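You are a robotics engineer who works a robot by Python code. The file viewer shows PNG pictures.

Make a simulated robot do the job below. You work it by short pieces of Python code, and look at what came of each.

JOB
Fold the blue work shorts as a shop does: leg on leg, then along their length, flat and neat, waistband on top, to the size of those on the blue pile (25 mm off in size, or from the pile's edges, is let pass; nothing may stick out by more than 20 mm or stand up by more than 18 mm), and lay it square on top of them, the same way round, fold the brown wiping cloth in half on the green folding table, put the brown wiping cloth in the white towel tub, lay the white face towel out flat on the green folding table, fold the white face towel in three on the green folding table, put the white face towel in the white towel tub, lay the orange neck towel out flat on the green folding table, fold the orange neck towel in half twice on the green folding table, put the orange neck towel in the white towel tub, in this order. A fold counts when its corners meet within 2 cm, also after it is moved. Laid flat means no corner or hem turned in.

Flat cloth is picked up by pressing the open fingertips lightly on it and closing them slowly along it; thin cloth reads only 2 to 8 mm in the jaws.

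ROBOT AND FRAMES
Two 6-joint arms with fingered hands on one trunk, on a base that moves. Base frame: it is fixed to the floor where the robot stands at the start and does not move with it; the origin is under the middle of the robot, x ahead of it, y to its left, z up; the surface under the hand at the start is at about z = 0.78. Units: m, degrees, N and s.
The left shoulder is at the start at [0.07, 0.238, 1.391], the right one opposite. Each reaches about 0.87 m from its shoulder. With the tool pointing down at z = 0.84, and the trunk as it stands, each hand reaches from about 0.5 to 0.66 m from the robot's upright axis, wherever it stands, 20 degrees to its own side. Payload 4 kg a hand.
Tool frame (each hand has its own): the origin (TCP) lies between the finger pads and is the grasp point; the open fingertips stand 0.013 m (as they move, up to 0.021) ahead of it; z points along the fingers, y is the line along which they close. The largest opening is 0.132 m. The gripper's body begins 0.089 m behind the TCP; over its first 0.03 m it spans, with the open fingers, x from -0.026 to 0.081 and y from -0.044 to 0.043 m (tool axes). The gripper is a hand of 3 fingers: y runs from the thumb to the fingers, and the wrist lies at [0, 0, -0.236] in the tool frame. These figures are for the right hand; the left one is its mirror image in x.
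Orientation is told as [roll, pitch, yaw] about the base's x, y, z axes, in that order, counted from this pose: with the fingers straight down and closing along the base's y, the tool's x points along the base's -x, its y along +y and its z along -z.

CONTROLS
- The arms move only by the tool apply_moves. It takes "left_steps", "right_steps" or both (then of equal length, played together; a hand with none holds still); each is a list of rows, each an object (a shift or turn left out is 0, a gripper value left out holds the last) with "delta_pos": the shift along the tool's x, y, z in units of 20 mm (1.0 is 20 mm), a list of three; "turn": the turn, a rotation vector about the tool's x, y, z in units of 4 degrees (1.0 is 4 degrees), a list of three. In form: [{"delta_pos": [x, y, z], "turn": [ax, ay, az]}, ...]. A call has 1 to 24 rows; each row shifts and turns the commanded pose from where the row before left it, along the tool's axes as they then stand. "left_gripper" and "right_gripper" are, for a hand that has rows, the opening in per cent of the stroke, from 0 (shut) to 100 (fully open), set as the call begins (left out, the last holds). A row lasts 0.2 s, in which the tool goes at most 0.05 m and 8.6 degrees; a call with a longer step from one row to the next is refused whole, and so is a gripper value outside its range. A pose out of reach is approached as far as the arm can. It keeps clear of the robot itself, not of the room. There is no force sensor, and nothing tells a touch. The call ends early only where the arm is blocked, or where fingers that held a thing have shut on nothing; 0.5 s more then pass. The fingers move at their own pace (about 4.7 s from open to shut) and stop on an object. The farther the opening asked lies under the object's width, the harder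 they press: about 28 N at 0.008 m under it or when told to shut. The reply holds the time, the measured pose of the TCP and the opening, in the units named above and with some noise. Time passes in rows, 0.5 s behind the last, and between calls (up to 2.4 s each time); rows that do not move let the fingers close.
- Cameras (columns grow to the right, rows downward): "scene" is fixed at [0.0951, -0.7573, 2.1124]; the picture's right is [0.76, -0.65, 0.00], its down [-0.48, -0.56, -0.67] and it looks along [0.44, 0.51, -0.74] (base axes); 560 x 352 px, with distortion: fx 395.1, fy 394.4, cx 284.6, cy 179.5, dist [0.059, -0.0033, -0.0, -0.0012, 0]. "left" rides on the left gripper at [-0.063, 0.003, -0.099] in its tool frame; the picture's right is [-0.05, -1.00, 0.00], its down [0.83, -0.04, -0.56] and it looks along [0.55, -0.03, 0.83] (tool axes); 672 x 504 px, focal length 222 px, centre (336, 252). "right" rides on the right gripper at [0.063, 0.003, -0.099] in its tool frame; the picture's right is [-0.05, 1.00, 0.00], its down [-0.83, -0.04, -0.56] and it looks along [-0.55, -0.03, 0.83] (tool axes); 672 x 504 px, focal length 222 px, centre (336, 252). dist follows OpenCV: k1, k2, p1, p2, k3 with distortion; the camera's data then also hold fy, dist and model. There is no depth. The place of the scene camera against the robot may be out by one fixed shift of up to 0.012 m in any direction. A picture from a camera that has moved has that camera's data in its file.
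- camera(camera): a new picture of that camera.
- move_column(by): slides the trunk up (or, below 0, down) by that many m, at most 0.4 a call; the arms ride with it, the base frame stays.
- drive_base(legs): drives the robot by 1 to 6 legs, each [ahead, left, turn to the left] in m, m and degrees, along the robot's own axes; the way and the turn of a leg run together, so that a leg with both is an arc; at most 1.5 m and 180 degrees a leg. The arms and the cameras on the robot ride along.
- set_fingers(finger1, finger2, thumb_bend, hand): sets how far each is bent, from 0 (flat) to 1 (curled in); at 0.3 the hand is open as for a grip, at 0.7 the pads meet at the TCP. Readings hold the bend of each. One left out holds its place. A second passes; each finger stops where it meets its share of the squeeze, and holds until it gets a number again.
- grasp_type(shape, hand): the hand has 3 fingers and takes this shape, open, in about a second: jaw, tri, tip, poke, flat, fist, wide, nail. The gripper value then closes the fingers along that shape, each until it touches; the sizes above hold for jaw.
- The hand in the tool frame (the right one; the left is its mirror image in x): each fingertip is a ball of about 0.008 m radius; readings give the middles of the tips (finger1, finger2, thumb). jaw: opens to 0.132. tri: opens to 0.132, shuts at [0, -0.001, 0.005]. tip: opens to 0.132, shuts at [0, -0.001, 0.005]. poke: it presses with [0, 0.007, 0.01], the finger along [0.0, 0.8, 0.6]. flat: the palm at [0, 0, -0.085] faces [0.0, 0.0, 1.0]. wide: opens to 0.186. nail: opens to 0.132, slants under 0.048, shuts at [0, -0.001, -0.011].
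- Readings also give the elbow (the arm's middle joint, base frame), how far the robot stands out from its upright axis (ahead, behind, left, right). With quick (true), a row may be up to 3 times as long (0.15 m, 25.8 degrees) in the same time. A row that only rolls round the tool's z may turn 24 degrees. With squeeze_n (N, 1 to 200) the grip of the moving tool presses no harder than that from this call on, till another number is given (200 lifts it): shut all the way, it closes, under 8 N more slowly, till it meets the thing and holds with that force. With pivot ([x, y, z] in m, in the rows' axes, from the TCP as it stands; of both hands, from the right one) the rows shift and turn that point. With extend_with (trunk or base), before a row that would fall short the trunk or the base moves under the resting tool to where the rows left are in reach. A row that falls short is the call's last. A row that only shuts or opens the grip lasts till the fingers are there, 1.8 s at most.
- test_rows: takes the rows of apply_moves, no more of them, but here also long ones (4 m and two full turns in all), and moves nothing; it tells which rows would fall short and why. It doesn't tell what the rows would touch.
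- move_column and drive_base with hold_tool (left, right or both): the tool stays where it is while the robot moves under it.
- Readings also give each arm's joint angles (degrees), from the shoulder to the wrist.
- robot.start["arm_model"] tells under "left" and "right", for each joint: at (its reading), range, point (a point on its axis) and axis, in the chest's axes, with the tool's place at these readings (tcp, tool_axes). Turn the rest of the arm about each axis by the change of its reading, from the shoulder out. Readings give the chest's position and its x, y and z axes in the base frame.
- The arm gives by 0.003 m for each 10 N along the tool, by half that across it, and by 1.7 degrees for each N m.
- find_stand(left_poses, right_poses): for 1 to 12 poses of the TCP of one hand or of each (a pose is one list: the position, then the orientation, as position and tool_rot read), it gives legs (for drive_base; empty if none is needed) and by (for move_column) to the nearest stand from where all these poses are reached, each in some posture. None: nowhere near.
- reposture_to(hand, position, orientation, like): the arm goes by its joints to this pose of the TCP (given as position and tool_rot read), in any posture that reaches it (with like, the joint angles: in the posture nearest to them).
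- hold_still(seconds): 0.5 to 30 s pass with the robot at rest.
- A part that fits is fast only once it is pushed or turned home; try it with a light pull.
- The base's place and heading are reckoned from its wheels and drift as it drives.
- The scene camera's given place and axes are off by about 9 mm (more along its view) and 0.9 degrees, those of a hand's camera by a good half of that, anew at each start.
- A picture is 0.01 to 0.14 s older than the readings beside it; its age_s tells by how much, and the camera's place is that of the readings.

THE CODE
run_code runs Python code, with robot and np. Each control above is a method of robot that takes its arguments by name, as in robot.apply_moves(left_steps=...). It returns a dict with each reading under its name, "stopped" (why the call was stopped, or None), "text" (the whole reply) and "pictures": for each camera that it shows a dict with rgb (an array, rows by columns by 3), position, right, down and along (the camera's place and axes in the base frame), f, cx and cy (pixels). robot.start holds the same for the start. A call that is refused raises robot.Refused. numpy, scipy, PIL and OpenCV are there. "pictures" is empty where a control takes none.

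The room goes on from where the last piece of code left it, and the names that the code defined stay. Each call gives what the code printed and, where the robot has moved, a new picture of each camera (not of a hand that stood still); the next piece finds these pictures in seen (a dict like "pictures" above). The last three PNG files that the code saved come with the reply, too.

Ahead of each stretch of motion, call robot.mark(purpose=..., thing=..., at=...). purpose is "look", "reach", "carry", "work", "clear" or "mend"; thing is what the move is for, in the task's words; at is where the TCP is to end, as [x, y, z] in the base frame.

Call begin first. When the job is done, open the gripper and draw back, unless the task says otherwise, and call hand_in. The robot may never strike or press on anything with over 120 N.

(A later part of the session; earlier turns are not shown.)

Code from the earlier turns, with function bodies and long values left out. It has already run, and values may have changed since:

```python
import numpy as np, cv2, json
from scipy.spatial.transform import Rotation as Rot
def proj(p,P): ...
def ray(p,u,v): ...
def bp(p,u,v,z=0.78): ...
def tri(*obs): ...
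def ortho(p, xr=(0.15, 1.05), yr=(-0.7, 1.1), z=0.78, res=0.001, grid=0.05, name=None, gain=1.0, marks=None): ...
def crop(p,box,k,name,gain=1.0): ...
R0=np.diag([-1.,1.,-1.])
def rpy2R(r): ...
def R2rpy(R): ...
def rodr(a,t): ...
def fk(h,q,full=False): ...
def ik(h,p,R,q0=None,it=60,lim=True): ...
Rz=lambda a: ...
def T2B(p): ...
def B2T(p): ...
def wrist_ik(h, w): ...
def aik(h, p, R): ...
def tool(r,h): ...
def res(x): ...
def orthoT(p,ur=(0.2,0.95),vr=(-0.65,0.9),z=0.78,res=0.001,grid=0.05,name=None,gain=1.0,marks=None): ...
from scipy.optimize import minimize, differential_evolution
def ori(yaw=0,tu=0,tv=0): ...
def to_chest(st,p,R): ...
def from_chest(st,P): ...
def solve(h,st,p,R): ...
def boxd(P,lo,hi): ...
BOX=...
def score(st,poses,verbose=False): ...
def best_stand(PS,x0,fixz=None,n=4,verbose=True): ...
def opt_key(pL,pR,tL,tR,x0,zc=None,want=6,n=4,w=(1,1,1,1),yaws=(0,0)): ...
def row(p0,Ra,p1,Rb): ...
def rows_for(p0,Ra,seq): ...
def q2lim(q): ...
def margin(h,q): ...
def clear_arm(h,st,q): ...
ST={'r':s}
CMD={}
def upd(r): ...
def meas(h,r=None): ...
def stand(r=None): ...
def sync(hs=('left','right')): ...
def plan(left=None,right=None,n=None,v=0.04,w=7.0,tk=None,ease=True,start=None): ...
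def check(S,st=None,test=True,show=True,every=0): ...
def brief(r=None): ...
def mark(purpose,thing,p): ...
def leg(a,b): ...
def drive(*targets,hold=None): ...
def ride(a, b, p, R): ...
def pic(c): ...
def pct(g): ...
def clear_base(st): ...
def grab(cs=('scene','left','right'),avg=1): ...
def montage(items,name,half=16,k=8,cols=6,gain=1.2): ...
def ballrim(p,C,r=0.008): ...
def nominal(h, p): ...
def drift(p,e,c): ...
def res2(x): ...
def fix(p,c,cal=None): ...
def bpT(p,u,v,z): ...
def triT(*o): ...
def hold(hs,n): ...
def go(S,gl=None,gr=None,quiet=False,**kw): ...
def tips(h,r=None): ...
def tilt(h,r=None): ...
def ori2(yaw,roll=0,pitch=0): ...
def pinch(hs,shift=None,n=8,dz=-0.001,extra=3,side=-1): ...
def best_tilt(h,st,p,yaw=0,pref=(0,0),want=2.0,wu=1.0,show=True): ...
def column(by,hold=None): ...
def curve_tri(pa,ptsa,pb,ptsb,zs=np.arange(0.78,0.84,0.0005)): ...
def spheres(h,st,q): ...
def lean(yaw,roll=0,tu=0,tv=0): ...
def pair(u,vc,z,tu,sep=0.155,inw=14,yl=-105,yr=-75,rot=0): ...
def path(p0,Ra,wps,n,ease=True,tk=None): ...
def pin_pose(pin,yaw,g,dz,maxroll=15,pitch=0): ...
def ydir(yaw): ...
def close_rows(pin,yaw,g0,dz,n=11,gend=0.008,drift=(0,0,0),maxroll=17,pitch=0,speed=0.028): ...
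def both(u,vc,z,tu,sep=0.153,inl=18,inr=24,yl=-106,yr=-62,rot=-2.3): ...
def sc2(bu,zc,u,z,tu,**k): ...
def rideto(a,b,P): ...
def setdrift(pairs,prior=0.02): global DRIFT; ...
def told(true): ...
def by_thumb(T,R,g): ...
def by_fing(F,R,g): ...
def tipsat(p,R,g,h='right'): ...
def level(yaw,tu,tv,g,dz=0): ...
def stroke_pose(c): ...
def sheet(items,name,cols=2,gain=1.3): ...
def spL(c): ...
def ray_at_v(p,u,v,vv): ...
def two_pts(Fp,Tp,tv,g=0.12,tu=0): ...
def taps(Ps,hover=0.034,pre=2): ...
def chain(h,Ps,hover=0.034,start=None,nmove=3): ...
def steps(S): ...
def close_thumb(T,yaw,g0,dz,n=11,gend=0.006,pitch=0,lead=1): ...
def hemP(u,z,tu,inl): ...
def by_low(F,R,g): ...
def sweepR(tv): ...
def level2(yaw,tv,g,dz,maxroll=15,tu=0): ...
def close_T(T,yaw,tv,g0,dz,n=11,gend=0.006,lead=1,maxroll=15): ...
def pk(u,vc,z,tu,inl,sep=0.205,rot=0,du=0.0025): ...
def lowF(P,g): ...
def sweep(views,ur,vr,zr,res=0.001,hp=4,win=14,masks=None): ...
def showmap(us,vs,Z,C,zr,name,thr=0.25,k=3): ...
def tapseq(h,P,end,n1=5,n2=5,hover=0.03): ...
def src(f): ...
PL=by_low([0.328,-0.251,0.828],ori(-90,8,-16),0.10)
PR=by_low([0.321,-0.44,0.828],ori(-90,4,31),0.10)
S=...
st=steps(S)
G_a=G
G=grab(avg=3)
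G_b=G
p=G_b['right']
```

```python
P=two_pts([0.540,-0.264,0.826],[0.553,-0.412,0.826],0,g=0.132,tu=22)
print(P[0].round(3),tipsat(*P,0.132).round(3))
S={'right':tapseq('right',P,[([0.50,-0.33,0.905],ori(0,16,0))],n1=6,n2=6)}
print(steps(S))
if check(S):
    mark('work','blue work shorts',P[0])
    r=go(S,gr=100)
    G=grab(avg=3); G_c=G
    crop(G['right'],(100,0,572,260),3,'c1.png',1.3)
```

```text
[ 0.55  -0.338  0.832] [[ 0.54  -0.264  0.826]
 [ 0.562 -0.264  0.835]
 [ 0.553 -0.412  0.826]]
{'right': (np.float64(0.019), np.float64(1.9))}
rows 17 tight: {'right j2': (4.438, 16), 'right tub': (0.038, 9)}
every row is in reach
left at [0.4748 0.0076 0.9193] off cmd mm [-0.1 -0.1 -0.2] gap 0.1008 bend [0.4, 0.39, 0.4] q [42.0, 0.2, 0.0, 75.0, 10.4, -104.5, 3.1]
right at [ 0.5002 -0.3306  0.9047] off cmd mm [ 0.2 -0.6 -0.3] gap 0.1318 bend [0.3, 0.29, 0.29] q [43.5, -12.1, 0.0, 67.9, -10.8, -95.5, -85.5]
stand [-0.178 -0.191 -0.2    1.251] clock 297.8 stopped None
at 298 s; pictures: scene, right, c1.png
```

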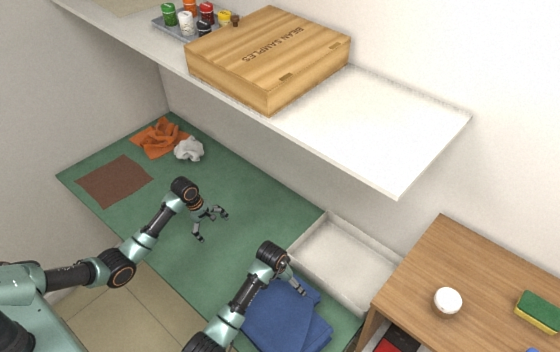

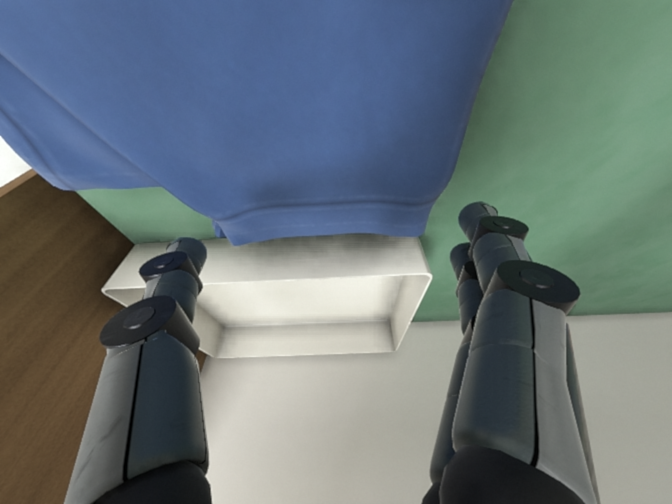

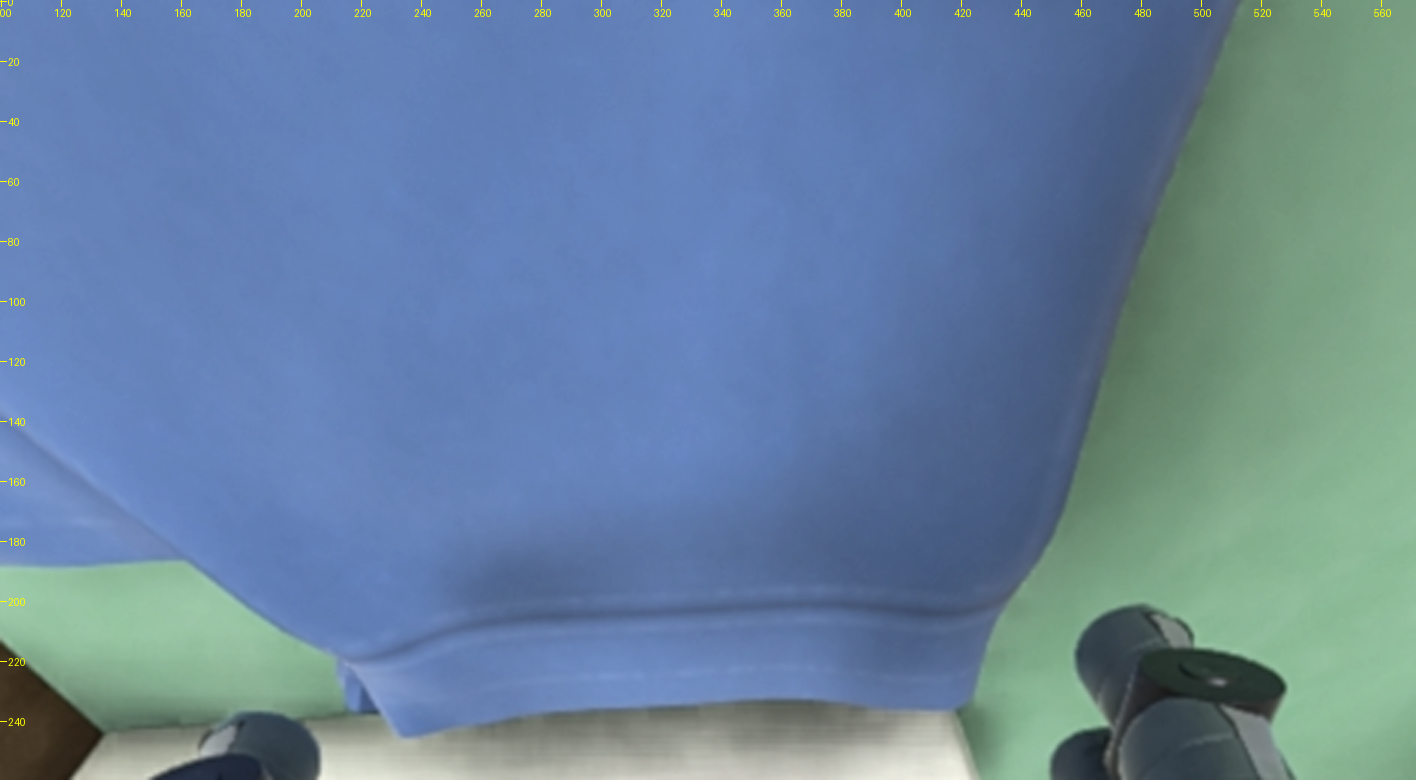

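```python
a=G_b['right'];b=G_c['right']
for n,(x,y),(x2,y2) in [('right corner',(210,214),(233.5,245)),('left corner',(434,196),(423,235)),('seam R',(183,179),(217,220)),('seam L',(447,152),(433,201)),('pile corner',(189,202),(216,236))]:
    print(n,triT((a,x,y),(b,x2,y2)))
orthoT(a,(0.42,0.62),(-0.56,-0.2),0.83,0.0005,0.02,'c1.png',1.3)
orthoT(b,(0.42,0.62),(-0.56,-0.2),0.83,0.0005,0.02,'c2.png',1.3)
```

```text
right corner (array([ 0.5779, -0.4355,  0.8251]), array([0.0004, 0.0004]))
left corner (array([ 0.5991, -0.2326,  0.8052]), array([0.0002, 0.0002]))
seam R (array([ 0.5361, -0.4297,  0.8342]), array([0.0002, 0.0002]))
seam L (array([ 0.5629, -0.2275,  0.7907]), array([0.0005, 0.0005]))
pile corner (array([ 0.568 , -0.4498,  0.8201]), array([0.0006, 0.0006]))
at 298 s; pictures: c1.png, c2.png
```

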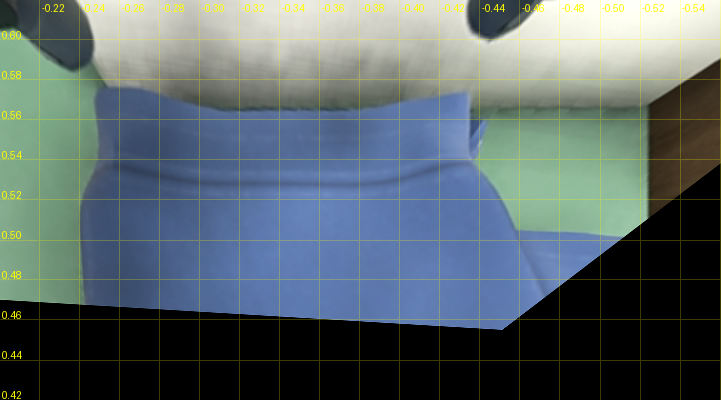

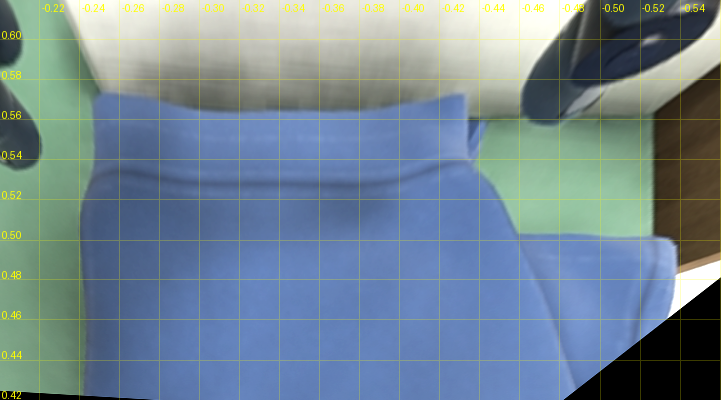

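```python
def fo(tv,tu,yaw=-90,rot=0):
    """yaw; lean toward +v by tv; then tip toward +u by tu; then all turned about the vertical by rot"""
    return Rz(rot)@Rot.from_euler('y',-tu,degrees=True).as_matrix()@Rot.from_euler('x',tv,degrees=True).as_matrix()@Rz(yaw)@R0
print(fo(20,0)[:,2],fo(0,30)[:,2],fo(0,0)[:,1])
def PSb(tl,tr,tue):
    return [{'left':(np.array([0.515,0.752,0.794]),fo(tl,0)),'right':(np.array([0.515,0.538,0.794]),fo(tr,0))},
            {'left':(np.array([0.40,0.752,0.91]),fo(tl,tue/2)),'right':(np.array([0.40,0.538,0.91]),fo(tr,tue/2))},
            {'left':(np.array([0.285,0.752,0.80]),fo(tl,tue)),'right':(np.array([0.285,0.540,0.80]),fo(tr,tue))}]
import time
t0=time.time()
for tl,tr,tue in [(-5,35,40),(-8,45,30)]:
    print(tl,tr,tue); best_stand(PSb(tl,tr,tue),[-0.1,0.5,5,1.25],n=2)
print(time.time()-t0)
print(robot.start['arm_model']['left'].keys() if hasattr(robot.start['arm_model']['left'],'keys') else robot.start['arm_model']['left'])
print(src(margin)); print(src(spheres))
```

```text
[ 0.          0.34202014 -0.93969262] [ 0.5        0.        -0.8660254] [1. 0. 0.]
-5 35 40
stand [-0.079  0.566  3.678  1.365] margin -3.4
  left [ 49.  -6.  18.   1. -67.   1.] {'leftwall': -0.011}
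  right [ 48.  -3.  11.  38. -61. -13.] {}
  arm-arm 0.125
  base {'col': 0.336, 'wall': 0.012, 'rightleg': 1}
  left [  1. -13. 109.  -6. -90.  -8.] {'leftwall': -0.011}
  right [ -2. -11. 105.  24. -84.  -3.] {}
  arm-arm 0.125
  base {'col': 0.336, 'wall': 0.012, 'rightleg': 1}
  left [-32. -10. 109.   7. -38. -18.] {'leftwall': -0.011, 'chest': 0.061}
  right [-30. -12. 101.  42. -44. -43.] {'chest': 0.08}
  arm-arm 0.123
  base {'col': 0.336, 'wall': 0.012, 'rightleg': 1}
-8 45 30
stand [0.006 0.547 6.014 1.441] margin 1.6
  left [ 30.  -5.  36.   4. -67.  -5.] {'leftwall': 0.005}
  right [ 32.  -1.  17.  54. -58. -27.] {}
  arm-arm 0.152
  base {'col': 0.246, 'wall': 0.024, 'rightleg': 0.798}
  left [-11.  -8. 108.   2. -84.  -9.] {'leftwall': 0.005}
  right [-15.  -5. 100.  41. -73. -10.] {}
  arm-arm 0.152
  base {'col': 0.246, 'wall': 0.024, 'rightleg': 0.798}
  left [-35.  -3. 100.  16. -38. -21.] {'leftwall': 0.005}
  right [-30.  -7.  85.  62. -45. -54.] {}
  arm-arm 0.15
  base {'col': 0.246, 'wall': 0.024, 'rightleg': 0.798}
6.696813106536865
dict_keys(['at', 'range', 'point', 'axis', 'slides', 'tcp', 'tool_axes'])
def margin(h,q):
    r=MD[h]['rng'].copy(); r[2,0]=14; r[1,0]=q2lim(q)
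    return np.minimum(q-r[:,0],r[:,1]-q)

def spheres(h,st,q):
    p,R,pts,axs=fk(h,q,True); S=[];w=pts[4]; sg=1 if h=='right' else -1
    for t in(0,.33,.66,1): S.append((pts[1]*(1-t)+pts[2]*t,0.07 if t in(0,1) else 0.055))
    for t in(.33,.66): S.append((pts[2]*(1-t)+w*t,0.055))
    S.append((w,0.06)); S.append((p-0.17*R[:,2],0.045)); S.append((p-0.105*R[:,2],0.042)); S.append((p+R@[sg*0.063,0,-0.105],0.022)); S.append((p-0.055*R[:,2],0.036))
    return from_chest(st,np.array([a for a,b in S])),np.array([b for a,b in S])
at 298 s; pictures: none, as the robot has not moved
```

```python
def f(x):
    st=x[:4]*[0.05,0.05,10,0.05]; tl,tr=x[4]*10,x[5]*10
    sc=min(score(st,P) for P in PSb(tl,tr,40))
    return -min(sc,6)+0.04*abs(tr)+0.04*abs(tl)+max(0,st[3]-1.45)*500+max(0,st[1]-0.525)*500
best=None; rs=np.random.RandomState(1); t0=time.time()
for i in range(5):
    xi=np.array([-0.03/0.05,0.51/0.05,1.0,1.38/0.05,0,3.5])+(rs.randn(6)*0.5 if i else 0)
    o=minimize(f,xi,method='Nelder-Mead',options=dict(maxfev=600,initial_simplex=np.vstack([xi,xi+np.eye(6)*0.7])))
    print((o.x*[0.05,0.05,10,0.05,10,10]).round(3),round(o.fun,2))
    if best is None or o.fun<best.fun: best=o
x=best.x*[0.05,0.05,10,0.05,10,10]
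for P in PSb(x[4],x[5],40): print(score(x[:4],P,True))
print(time.time()-t0); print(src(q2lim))
```

```text
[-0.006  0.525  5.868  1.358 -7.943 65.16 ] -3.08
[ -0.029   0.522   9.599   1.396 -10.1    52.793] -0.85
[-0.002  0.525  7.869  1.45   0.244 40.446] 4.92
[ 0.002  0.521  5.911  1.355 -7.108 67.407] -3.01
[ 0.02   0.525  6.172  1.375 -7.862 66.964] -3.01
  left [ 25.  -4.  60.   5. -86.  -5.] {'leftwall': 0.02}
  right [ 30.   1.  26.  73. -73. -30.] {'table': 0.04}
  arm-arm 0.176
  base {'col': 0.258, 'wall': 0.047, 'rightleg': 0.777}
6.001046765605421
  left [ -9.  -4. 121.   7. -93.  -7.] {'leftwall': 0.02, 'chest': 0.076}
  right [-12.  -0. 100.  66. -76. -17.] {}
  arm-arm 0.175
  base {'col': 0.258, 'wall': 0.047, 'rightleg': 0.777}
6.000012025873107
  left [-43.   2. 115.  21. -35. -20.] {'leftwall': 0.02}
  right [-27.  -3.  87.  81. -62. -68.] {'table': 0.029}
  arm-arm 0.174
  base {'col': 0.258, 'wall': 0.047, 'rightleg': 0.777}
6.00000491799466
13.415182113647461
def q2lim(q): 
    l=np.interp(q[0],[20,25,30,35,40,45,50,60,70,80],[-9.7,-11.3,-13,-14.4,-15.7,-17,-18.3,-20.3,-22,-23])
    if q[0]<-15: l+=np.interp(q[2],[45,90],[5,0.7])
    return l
at 298 s; pictures: none, as the robot has not moved
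```

```python
for tl,tr,tue,tum in [(-5,20,45,15),(-5,28,45,15)]:
    A=PSb(tl,tr,tue); mid={'left':(np.array([0.41,0.752,0.89]),fo(tl,tum)),'right':(np.array([0.41,0.538,0.89]),fo(tr,tum))}
    mid0={'left':(np.array([0.46,0.752,0.86]),fo(tl,0)),'right':(np.array([0.46,0.538,0.86]),fo(tr,0))}
    print('---',tl,tr)
    best_stand([A[0],mid0],[-0.1,0.5,10,1.25],n=2)
    best_stand([mid,A[2]],[-0.3,0.5,10,1.25],n=2)
```

```text
--- -5 20
stand [-0.11   0.54   9.619  1.25 ] margin 3.1
  left [ 59. -10.  20.  -0. -80.  -1.] {'leftwall': 0.01}
  right [ 37.  -6.  58.  15. -91.  14.] {}
  arm-arm 0.093
  base {'col': 0.353, 'wall': 0.021, 'rightleg': 1}
  left [  40.  -13.   67.   -5. -108.   -3.] {'leftwall': 0.01}
  right [  28.   -9.   84.   12. -108.   18.] {}
  arm-arm 0.093
  base {'col': 0.353, 'wall': 0.021, 'rightleg': 1}
stand [-0.249  0.553  9.114  1.409] margin -1.8
  left [ 57. -10.  11.  -0. -53.  -2.] {'leftwall': -0.002}
  right [ 33.  -5.  53.  13. -68.   6.] {}
  arm-arm 0.093
  base {'col': 0.493, 'wall': 0.01, 'rightleg': 1}
  left [  2. -10.  69.   9. -28. -21.] {'leftwall': -0.002}
  right [ -5. -11.  74.  15. -25. -16.] {}
  arm-arm 0.091
  base {'col': 0.493, 'wall': 0.01, 'rightleg': 1}
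--- -5 28
stand [-0.118  0.533  8.002  1.24 ] margin 5.2
  left [ 58.  -8.  25.   1. -83.  -1.] {'leftwall': 0.017}
  right [ 40.  -5.  54.  24. -88.  11.] {}
  arm-arm 0.11
  base {'col': 0.365, 'wall': 0.032, 'rightleg': 1}
  left [  41.  -10.   68.   -3. -109.   -2.] {'leftwall': 0.017}
  right [  30.   -8.   81.   21. -105.   18.] {}
  arm-arm 0.11
  base {'col': 0.365, 'wall': 0.032, 'rightleg': 1}
stand [-0.207  0.542 10.098  1.47 ] margin 2.2
  left [ 46. -10.  19.  -1. -51.  -4.] {'leftwall': 0.007}
  right [ 26.  -3.  50.  26. -59.  -3.] {}
  arm-arm 0.11
  base {'col': 0.449, 'wall': 0.017, 'rightleg': 1}
  left [  1.  -8.  57.  23. -17. -34.] {'leftwall': 0.007}
  right [ -4.  -8.  58.  62. -18. -59.] {}
  arm-arm 0.108
  base {'col': 0.449, 'wall': 0.017, 'rightleg': 1}
at 298 s; pictures: none, as the robot has not moved
```

```python
print({k:v for k,v in ST['r'].items() if 'out' in k or 'ahead' in k})
tl,tr=-6,28
def PP(u,z,tu,tl=tl,tr=tr): return {'left':(np.array([u,0.752,z]),fo(tl,tu)),'right':(np.array([u,0.538,z]),fo(tr,tu))}
for zc in (1.15,1.24,1.32):
  for tue in (30,45):
    print('---',zc,tue)
    best_stand([PP(0.38,0.87,tue-5),PP(0.285,0.80,tue)],[-0.35,0.5,6,zc],fixz=zc,n=2)
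```

```text
{"right joints allow a turn about the tool's z of": [250.0, -80.0], 'stands out': [0.72, 0.26, 0.29, 0.3]}
--- 1.15 30
stand [-0.386  0.536  8.005  1.15 ] margin 4.4
  left [ 72.  -8.  23.   4. -70.  -2.] {'leftwall': 0.015}
  right [ 55.  -4.  53.  21. -79.   6.] {}
  arm-arm 0.112
  base {'col': 0.633, 'wall': 0.029, 'rightleg': 1}
  left [ 36. -10.  76.  -0. -83.  -6.] {'leftwall': 0.015}
  right [ 28.  -8.  85.  16. -80.   4.] {}
  arm-arm 0.112
  base {'col': 0.633, 'wall': 0.029, 'rightleg': 1}
--- 1.15 45
stand [-0.434  0.536  7.831  1.15 ] margin 4.5
  left [ 69.  -8.  23.   5. -53.  -5.] {'leftwall': 0.015}
  right [ 54.  -4.  49.  22. -62.  -3.] {}
  arm-arm 0.112
  base {'col': 0.681, 'wall': 0.03, 'rightleg': 1}
  left [ 34. -10.  72.   2. -62.  -8.] {'leftwall': 0.015}
  right [ 27.  -8.  80.  17. -62.  -5.] {}
  arm-arm 0.112
  base {'col': 0.681, 'wall': 0.03, 'rightleg': 1}
--- 1.24 30
stand [-0.372  0.54   7.859  1.24 ] margin 3.3
  left [ 65.  -8.  21.   3. -61.  -3.] {'leftwall': 0.011}
  right [ 48.  -4.  50.  22. -70.   1.] {}
  arm-arm 0.112
  base {'col': 0.619, 'wall': 0.026, 'rightleg': 1}
  left [ 30. -10.  69.   0. -70.  -7.] {'leftwall': 0.011}
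  right [ 22.  -7.  77.  18. -68.  -1.] {}
  arm-arm 0.112
  base {'col': 0.619, 'wall': 0.026, 'rightleg': 1}
--- 1.24 45
stand [-0.414  0.54   7.744  1.24 ] margin 3.5
  left [ 62.  -8.  21.   5. -43.  -7.] {'leftwall': 0.012}
  right [ 47.  -4.  46.  24. -52.  -9.] {}
  arm-arm 0.112
  base {'col': 0.662, 'wall': 0.027, 'rightleg': 1}
  left [ 28.  -9.  65.   4. -50. -11.] {'leftwall': 0.012}
  right [ 22.  -7.  72.  22. -49. -12.] {}
  arm-arm 0.112
  base {'col': 0.662, 'wall': 0.027, 'rightleg': 1}
--- 1.32 30
stand [-0.346  0.539  7.91   1.32 ] margin 2.7
  left [ 58.  -8.  19.   3. -53.  -5.] {'leftwall': 0.012}
  right [ 41.  -4.  46.  23. -61.  -3.] {}
  arm-arm 0.112
  base {'col': 0.593, 'wall': 0.027, 'rightleg': 1}
  left [ 24.  -8.  63.   2. -59.  -9.] {'leftwall': 0.012}
  right [ 17.  -7.  69.  21. -56.  -6.] {}
  arm-arm 0.112
  base {'col': 0.593, 'wall': 0.027, 'rightleg': 1}
--- 1.32 45
stand [-0.385  0.541  7.544  1.32 ] margin 3.0
  left [ 54.  -8.  20.   6. -35.  -9.] {'leftwall': 0.01}
  right [ 41.  -4.  42.  28. -43. -15.] {}
  arm-arm 0.112
  base {'col': 0.632, 'wall': 0.026, 'rightleg': 1}
  left [ 23.  -8.  58.   7. -38. -13.] {'leftwall': 0.01}
  right [ 18.  -7.  62.  28. -38. -21.] {}
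  arm-arm 0.112
  base {'col': 0.632, 'wall': 0.026, 'rightleg': 1}
at 298 s; pictures: none, as the robot has not moved
```

```python
def rel(P,stA,stB):
    """pose P as held at stand stA -> the same arm posture at stand stB"""
    M=Rz(stB[2]-stA[2]); p=M@(np.asarray(P[0],float)-[stA[0],stA[1],stA[3]])+[stB[0],stB[1],stB[3]]
    return p,M@P[1]
stA=np.array([-0.115,0.51,7,1.251])
HL=(np.array([0.51,0.745,0.885]),fo(-6,10)); HR=(np.array([0.51,0.535,0.885]),fo(26,10))
print(score(stA,{'left':HL,'right':HR},True))
st=stand()
a=rel(HL,stA,st); b=rel(HR,stA,st); print(a[0],b[0])
S=plan(left=[a],right=[(np.array([0.47,-0.29,0.905]),ori(-50,13,12)),b],w=7.5)
print(steps(S)); ok=check(S,every=4)
print(tipsat(*b,0.05).round(3))
```

```text
left [  42.   -6.   68.    2. -101.   -3.] {'leftwall': 0.035}
  right [ 34. -12.  76.  13. -96.  13.] {}
  arm-arm 0.104
  base {'col': 0.364, 'wall': 0.058, 'rightleg': 1}
1.963119167922013
[ 0.47170999 -0.03609121  0.8849    ] [ 0.44539001 -0.2444353   0.8849    ]
{'left': (np.float64(0.004), np.float64(0.6)), 'right': (np.float64(0.007), np.float64(7.4))}
0 left [0.475 0.007 0.919] [  42.    0.   74.   11. -104.    3.]
0 right [ 0.499 -0.328  0.905] [ 44. -12.  66. -10. -95. -83.]
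4 left [ 0.474 -0.001  0.913] [  42.   -1.   73.    9. -103.    2.]
4 right [ 0.488 -0.315  0.905] [ 44. -12.  67.  -6. -97. -65.]
8 left [ 0.473 -0.013  0.903] [  42.   -3.   71.    7. -103.    0.]
8 right [ 0.473 -0.294  0.905] [ 41. -12.  71.   0. -99. -38.]
12 left [ 0.473 -0.025  0.894] [  42.   -4.   70.    4. -102.   -2.]
12 right [ 0.458 -0.269  0.899] [ 38. -12.  74.   7. -99. -11.]
16 left [ 0.472 -0.034  0.887] [  42.   -6.   68.    3. -101.   -3.]
16 right [ 0.448 -0.25   0.888] [ 35. -12.  76.  12. -97.   8.]
18 left [ 0.472 -0.036  0.885] [  42.   -6.   68.    2. -101.   -3.]
18 right [ 0.445 -0.244  0.885] [ 34. -12.  76.  13. -96.  13.]
rows 19 tight: {'left j5': (11.201, 0), 'right j2': (1.963, 18), 'left j2': (10.08, 18)}
every row is in reach
[[ 0.479 -0.236  0.891]
 [ 0.478 -0.257  0.881]
 [ 0.413 -0.239  0.876]]
at 298 s; pictures: scene
```

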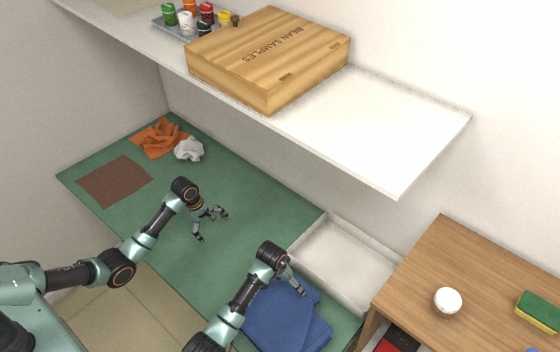

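```python
mark('reach','brown wiping cloth',HR[0])
r=go(S,gl=pct(0.03),gr=pct(0.03))
G=grab(avg=3); G_d=G
sheet([G['left']['rgb'],G['right']['rgb']],'h.png')
```

```text
left at [ 0.4713 -0.0363  0.8846] off cmd mm [-0.4 -0.2 -0.3] gap 0.0294 bend [0.61, 0.61, 0.61] q [41.9, -6.5, 0.0, 68.8, 1.9, -101.2, -3.4]
right at [ 0.4456 -0.2447  0.8843] off cmd mm [ 0.2 -0.2 -0.6] gap 0.0291 bend [0.61, 0.61, 0.61] q [33.5, -11.8, 0.0, 78.0, 13.7, -96.4, 13.4]
stand [-0.178 -0.191 -0.2    1.251] clock 302.0 stopped None
at 302 s; pictures: scene, right, left, h.png
```

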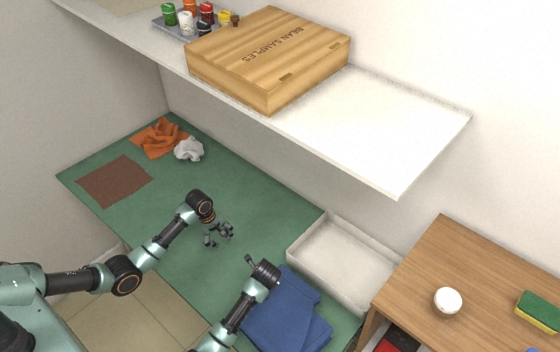

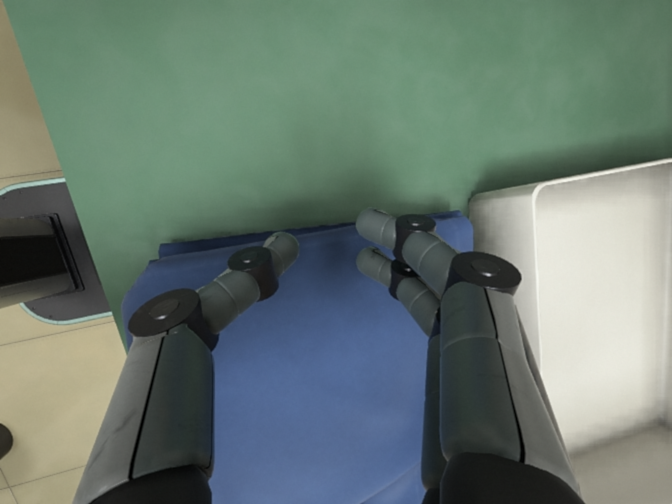

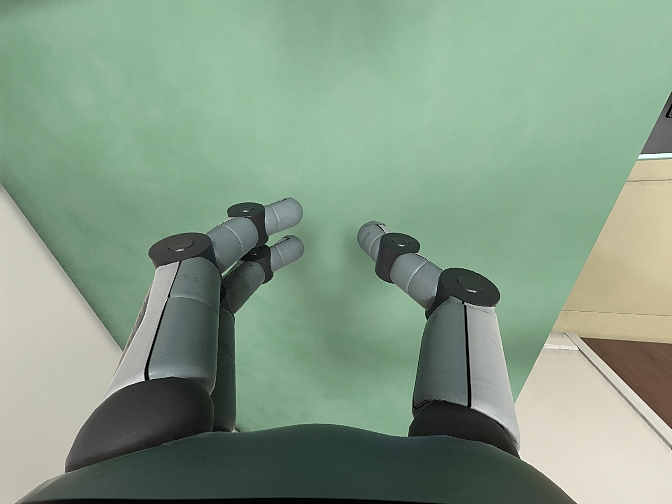

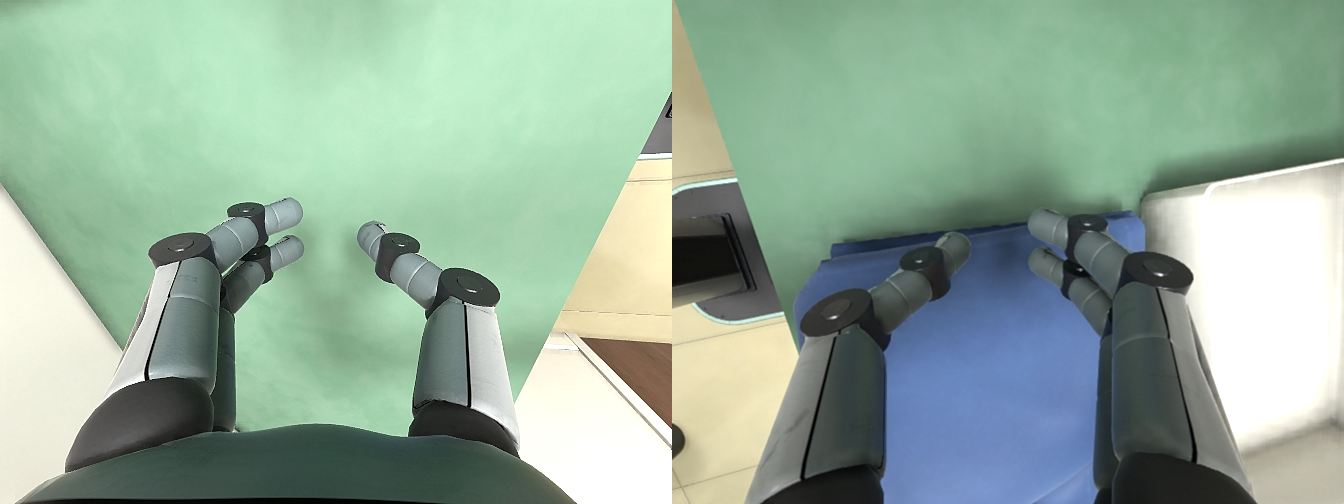

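```python
crop(G_d['right'],(400,190,500,270),10,'c1.png',1.5)
crop(G_d['right'],(100,220,240,350),7,'c2.png',1.5)
crop(G_c['right'],(370,170,470,250),10,'c3.png',1.5)
```

```text
at 302 s; pictures: c1.png, c2.png, c3.png
```

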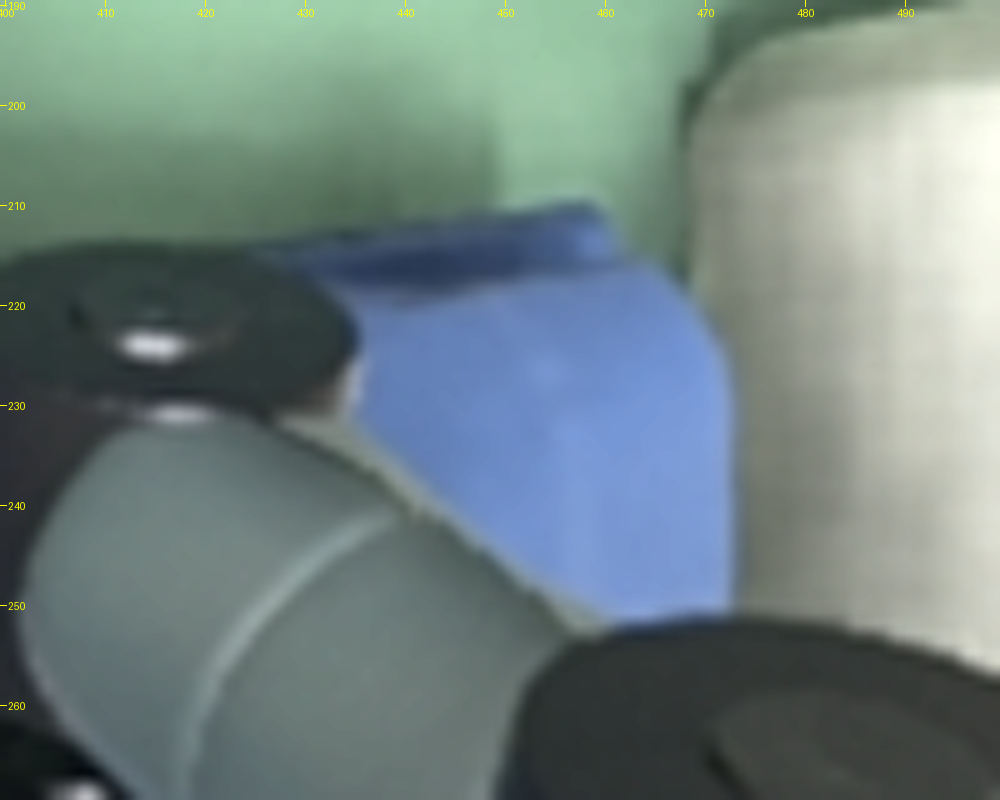

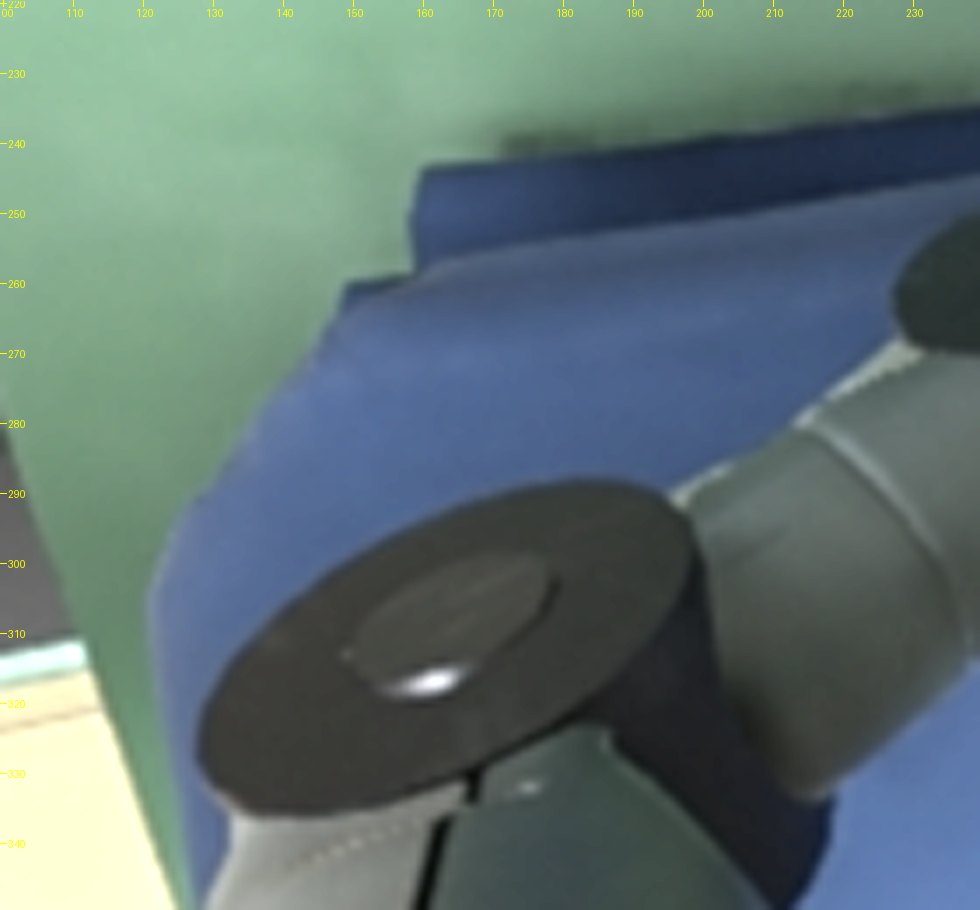

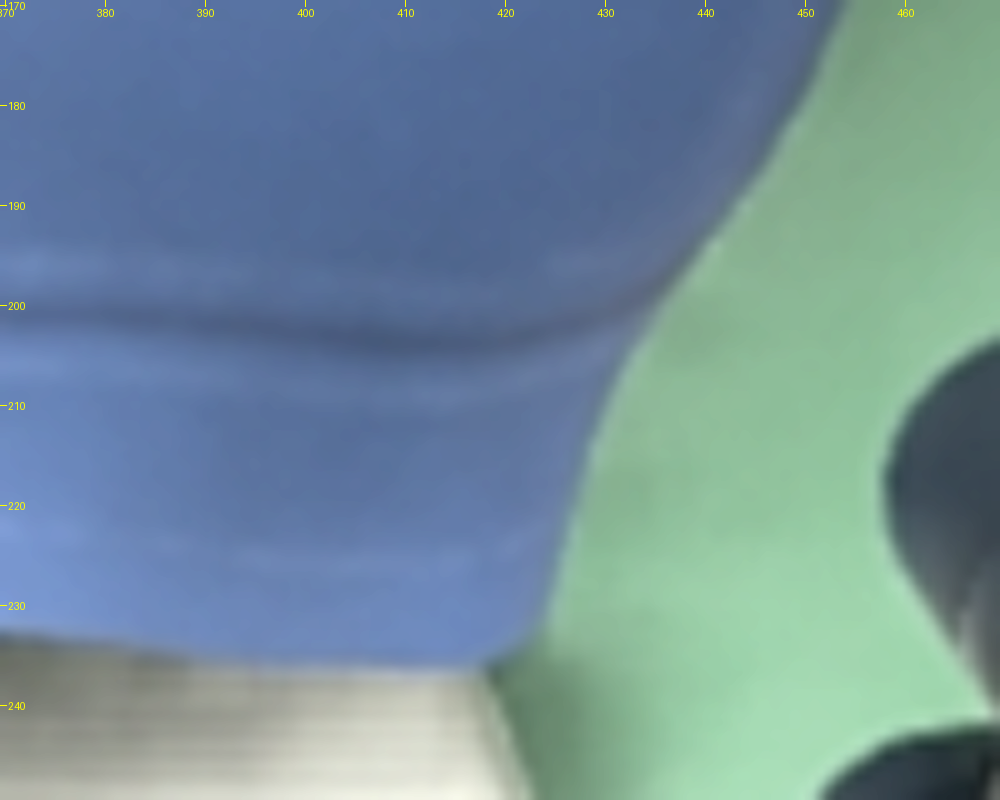

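```python
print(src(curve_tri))
pa=G_d['right']; pb=G_c['right']
A=[(466,217.5),(470,221.5),(472.3,227),(473,234),(473,242),(472.8,249)]
B=[(424,231),(421,235),(415,236.5),(405,236),(395,235.5),(385,234.3),(370,232.8),(350,232.5),(330,233)]
for z in (0.825,0.83,0.835,0.84,0.845):
    print(z,[tuple(bpT(pa,*q,z)[:2].round(4)) for q in A[1:5]])
    print('   ',[tuple(bpT(pb,*q,z)[:2].round(4)) for q in B[1:6]])
```

```text
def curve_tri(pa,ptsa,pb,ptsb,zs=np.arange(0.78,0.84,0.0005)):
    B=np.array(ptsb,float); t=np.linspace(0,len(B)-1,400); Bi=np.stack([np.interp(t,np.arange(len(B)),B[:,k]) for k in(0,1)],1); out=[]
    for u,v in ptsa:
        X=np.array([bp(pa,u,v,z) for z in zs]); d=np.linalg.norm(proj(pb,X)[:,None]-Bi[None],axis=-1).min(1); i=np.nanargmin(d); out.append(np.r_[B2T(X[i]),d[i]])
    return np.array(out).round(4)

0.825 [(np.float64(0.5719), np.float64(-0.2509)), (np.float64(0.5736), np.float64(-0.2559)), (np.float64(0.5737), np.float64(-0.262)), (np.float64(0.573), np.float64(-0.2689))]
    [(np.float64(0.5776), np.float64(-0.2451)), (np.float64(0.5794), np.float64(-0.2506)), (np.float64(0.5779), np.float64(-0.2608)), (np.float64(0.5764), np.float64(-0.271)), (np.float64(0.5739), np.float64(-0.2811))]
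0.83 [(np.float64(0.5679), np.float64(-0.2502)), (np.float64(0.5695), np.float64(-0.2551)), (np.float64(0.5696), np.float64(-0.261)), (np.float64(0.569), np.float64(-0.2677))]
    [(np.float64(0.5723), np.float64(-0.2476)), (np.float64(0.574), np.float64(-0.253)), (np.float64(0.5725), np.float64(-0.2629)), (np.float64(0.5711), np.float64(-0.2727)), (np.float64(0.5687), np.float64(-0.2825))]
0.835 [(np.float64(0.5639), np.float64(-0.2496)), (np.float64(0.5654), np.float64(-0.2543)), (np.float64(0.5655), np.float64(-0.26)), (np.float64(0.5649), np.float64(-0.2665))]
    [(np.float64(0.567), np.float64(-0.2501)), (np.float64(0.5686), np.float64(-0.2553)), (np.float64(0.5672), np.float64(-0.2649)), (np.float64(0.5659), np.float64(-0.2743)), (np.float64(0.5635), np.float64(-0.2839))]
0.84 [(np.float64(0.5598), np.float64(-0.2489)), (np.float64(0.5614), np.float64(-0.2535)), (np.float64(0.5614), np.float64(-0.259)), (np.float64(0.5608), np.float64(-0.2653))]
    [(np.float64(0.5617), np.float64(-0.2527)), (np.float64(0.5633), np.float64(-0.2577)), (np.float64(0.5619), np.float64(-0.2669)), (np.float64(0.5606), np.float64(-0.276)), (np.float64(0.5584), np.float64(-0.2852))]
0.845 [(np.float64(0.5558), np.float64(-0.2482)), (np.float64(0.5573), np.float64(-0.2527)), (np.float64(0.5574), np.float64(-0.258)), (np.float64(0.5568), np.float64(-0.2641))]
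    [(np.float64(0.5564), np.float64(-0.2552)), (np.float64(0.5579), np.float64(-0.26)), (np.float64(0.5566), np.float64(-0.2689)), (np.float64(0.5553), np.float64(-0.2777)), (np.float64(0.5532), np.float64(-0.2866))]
at 302 s; pictures: none, as the robot has not moved
```

```python
pa=G_d['right']; pb=G_a['left']
A=[(146,270),(140,277),(133,285),(126,293),(121.5,302),(121,312),(123,330)]
B=[(325,129),(335,123),(343,114),(350,106),(360,100),(365,93),(366,85),(366,72),(365,60),(367,40)]
print(curve_tri(pa,A,pb,B,np.arange(0.80,0.87,0.0005)))
for z in (0.83,0.84,0.85): print(z,[tuple(np.round(bpT(pa,*q,z)[:2],3).tolist()) for q in A]); print('  ',[tuple(np.round(bpT(pb,*q,z)[:2],3).tolist()) for q in B])
print(B2T(pa['position']),B2T(pb['position']))
print(triT((pa,160,243.5),(pb,348,146)))
```

```text
[[ 0.3249 -0.2393  0.8325  0.1336]
 [ 0.3211 -0.243   0.834   0.059 ]
 [ 0.3158 -0.2473  0.8345  0.1249]
 [ 0.3099 -0.2517  0.834   0.1428]
 [ 0.3075 -0.2567  0.8365  0.098 ]
 [ 0.3077 -0.2625  0.8395  0.0876]
 [ 0.3091 -0.2732  0.844   0.2302]]
0.83 [(0.323, -0.239), (0.318, -0.243), (0.313, -0.248), (0.307, -0.252), (0.302, -0.258), (0.3, -0.265), (0.298, -0.277)]
   [(0.338, -0.23), (0.33, -0.235), (0.324, -0.241), (0.319, -0.247), (0.312, -0.251), (0.308, -0.256), (0.308, -0.26), (0.309, -0.268), (0.311, -0.275), (0.311, -0.286)]
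0.84 [(0.33, -0.239), (0.325, -0.242), (0.32, -0.247), (0.314, -0.251), (0.31, -0.256), (0.308, -0.262), (0.306, -0.274)]
   [(0.335, -0.229), (0.328, -0.234), (0.322, -0.24), (0.317, -0.245), (0.31, -0.249), (0.307, -0.253), (0.307, -0.258), (0.308, -0.265), (0.31, -0.272), (0.31, -0.282)]
0.85 [(0.336, -0.238), (0.332, -0.242), (0.327, -0.245), (0.322, -0.249), (0.318, -0.254), (0.316, -0.26), (0.314, -0.271)]
   [(0.333, -0.229), (0.326, -0.233), (0.32, -0.239), (0.316, -0.243), (0.309, -0.247), (0.306, -0.251), (0.306, -0.256), (0.307, -0.263), (0.308, -0.269), (0.308, -0.279)]
[ 0.43391544 -0.22796351  0.99660546] [ 0.28823122 -0.21287431  1.02990582]
(array([ 0.3215, -0.2214,  0.804 ]), array([0.0015, 0.0015]))
at 302 s; pictures: none, as the robot has not moved
```

```python
mark('reach','brown wiping cloth',HR[0])
r=drive([-0.115,0.50,7])
G=grab(avg=3); G_e=G
sheet([G['left']['rgb'],G['right']['rgb']],'h.png')
print(ST['r']['stands out'])
```

```text
legs [[0.104, 0.687, 7.2]] took 4.1
left at [0.4998 0.7331 0.8856] off cmd mm [0. 0. 0.] gap 0.0294 bend [0.61, 0.61, 0.61] q [42.0, -6.6, 0.0, 68.8, 1.9, -101.2, -3.4]
right at [0.5014 0.5234 0.8846] off cmd mm [0. 0. 0.] gap 0.0291 bend [0.61, 0.61, 0.61] q [33.5, -11.8, 0.0, 78.0, 13.6, -96.5, 13.4]
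stand [-0.124  0.494  7.7    1.251] clock 306.1 stopped None
[0.71, 0.27, 0.3, 0.3]
at 306 s; pictures: scene, right, left, h.png
```

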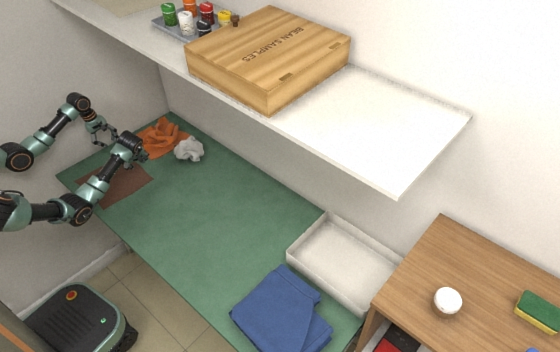

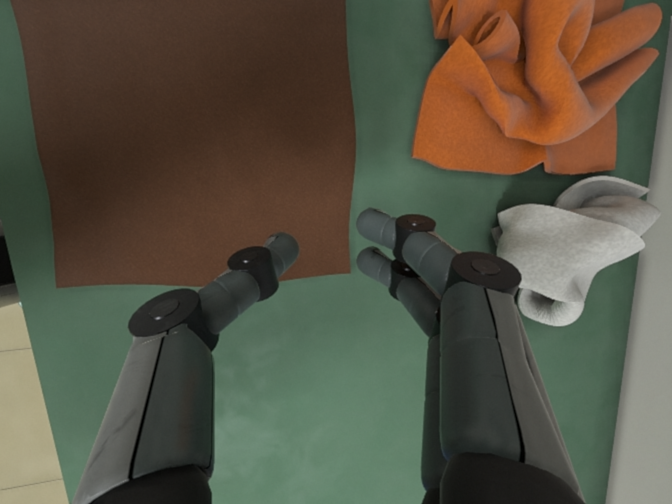

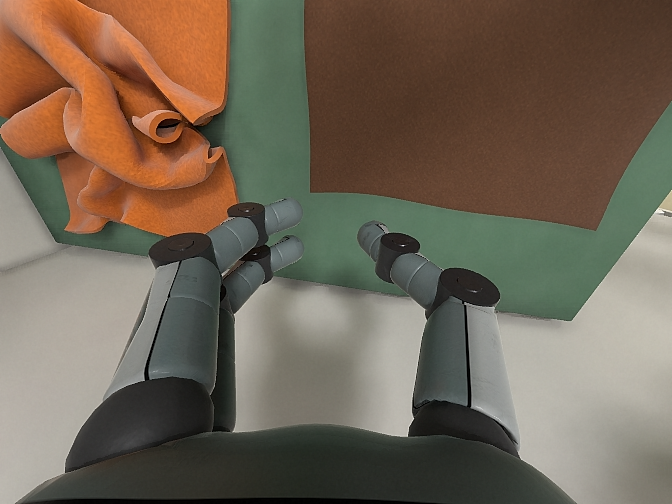

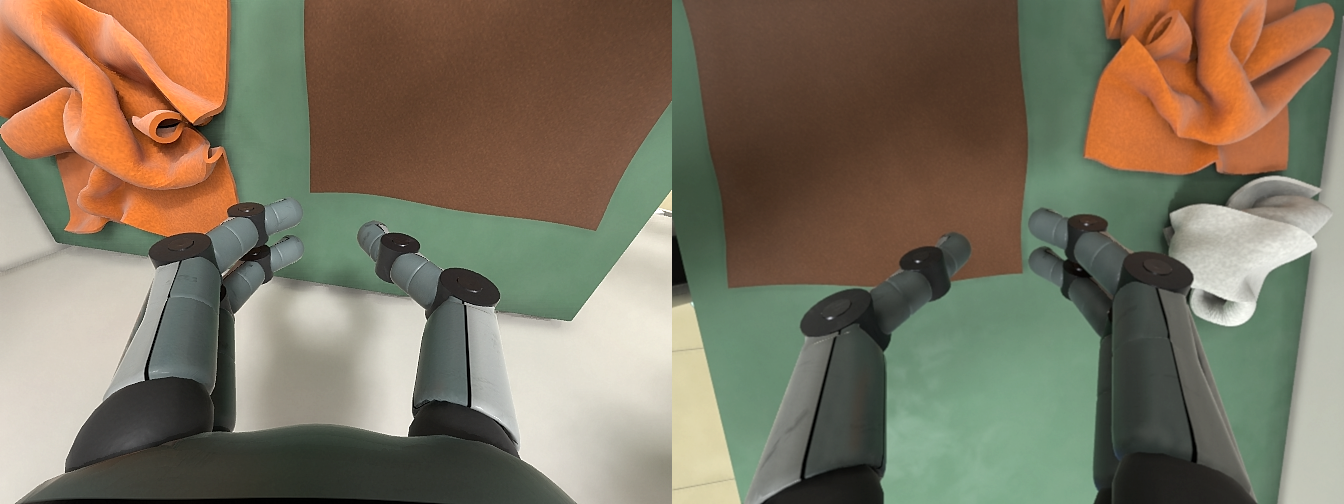

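```python
L=G_e['left'];Rr=G_e['right']
def sub(p,x,y,w=5):
    g=cv2.cvtColor(p['rgb'],cv2.COLOR_RGB2LAB)[...,1].astype(np.float32)
    c=cv2.cornerSubPix(g,np.array([[[x,y]]],np.float32),(w,w),(-1,-1),(3,40,0.01)); return c[0,0]
BC={}
for n,p,x,y in [('farR',Rr,349,273),('nearR',Rr,56,287),('farL',L,310,192),('nearL',L,597,230)]:
    c=sub(p,x,y); BC[n]=bpT(p,c[0],c[1],0.782); print(n,c,BC[n].round(4))
print('table corner near-left',bpT(L,572,320,0.781).round(4),'far-left',bpT(L,58,243,0.781).round(4))
print('front edge',bpT(Rr,30,340,0.781).round(4),bpT(Rr,66,500,0.781).round(4),bpT(L,665,190,0.781).round(4))
orthoT(L,(0.22,0.92),(0.40,0.90),0.782,0.0008,0.05,'c1.png',1.4)
orthoT(Rr,(0.22,0.92),(0.40,0.90),0.782,0.0008,0.05,'c2.png',1.4)
```

```text
farR [349.82516 272.70633] [0.531  0.4878 0.782 ]
nearR [ 56.095673 287.69208 ] [0.2783 0.4949 0.782 ]
farL [309.67538 192.0184 ] [0.54   0.7348 0.782 ]
nearL [595.23334 230.32086] [0.2884 0.7433 0.782 ]
table corner near-left [0.2567 0.8411 0.781 ] far-left [0.8992 0.8393 0.781 ]
front edge [0.2502 0.4509 0.781 ] [0.2482 0.2892 0.781 ] [0.2596 0.7068 0.781 ]
at 306 s; pictures: c1.png, c2.png
```

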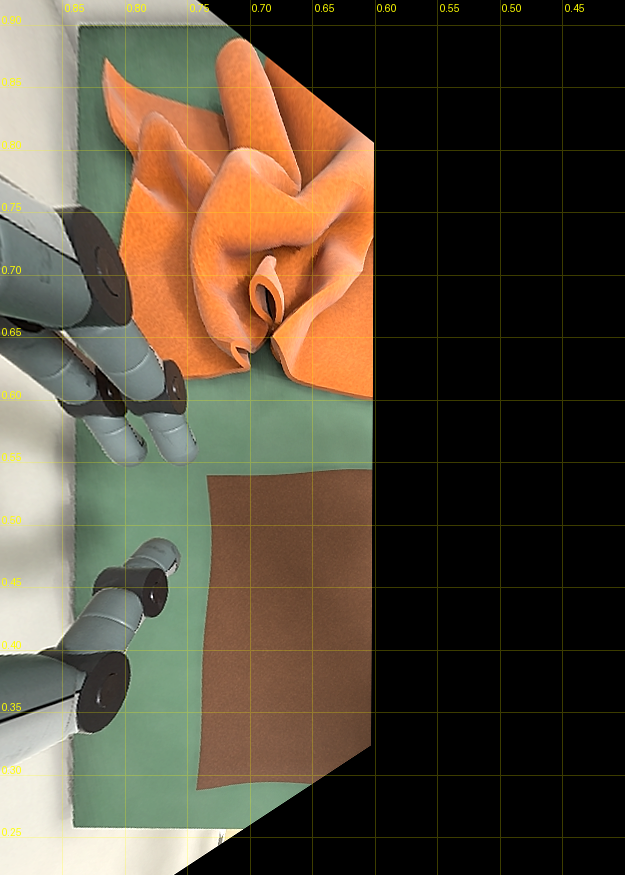

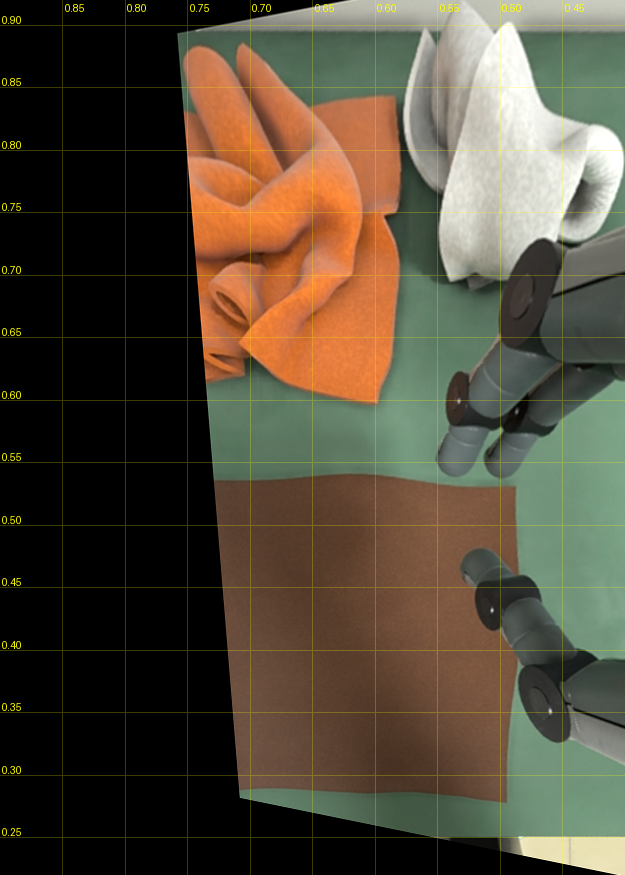

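```python
setdrift([(BC['farR'][:2],(0.527,0.520)),(BC['nearR'][:2],(0.277,0.525)),(BC['farL'][:2],(0.5285,0.769)),(BC['nearL'][:2],(0.2795,0.770))])
BOX['leftwall']=([-3,0.838,0],[2,2,3])
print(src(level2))
for tv in (0,-5,-10):
    c=close_T([0.509,0.716,0.7878],-92,tv,0.03,0.0005,n=7)
    print('L',tv,[round(score(stand(),{'left':P}),1) for P in (c[0],c[-1],(c[-1][0]+[-0.04,0,0.06],c[-1][1]))],solve('left',stand(),*c[0]).round(0))
for tv in (10,15,20,25):
    c=close_T([0.501,0.512,0.7878],-92,tv,0.03,0.0005,n=7)
    print('R',tv,[margin('right',solve('right',stand(),*P))[[1,2,4]].round(1) for P in (c[0],c[-1],(c[-1][0]+[-0.04,0,0.06],c[-1][1]))])
    print(tipsat(*c[0],0.03).round(4).tolist(),tipsat(*c[-1],0.006).round(4).tolist())
```

```text
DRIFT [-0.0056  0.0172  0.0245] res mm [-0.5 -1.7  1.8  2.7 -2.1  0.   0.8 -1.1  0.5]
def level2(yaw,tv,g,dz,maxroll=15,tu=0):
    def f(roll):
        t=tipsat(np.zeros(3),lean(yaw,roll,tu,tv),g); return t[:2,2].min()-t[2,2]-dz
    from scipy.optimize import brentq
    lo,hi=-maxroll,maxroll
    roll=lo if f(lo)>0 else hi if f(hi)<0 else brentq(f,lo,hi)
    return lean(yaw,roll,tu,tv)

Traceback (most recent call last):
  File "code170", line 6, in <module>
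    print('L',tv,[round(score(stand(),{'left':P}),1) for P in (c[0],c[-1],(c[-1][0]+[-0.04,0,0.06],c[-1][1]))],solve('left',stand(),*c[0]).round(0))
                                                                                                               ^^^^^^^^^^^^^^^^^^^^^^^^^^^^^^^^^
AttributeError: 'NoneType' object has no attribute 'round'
at 306 s; pictures: none, as the robot has not moved
```

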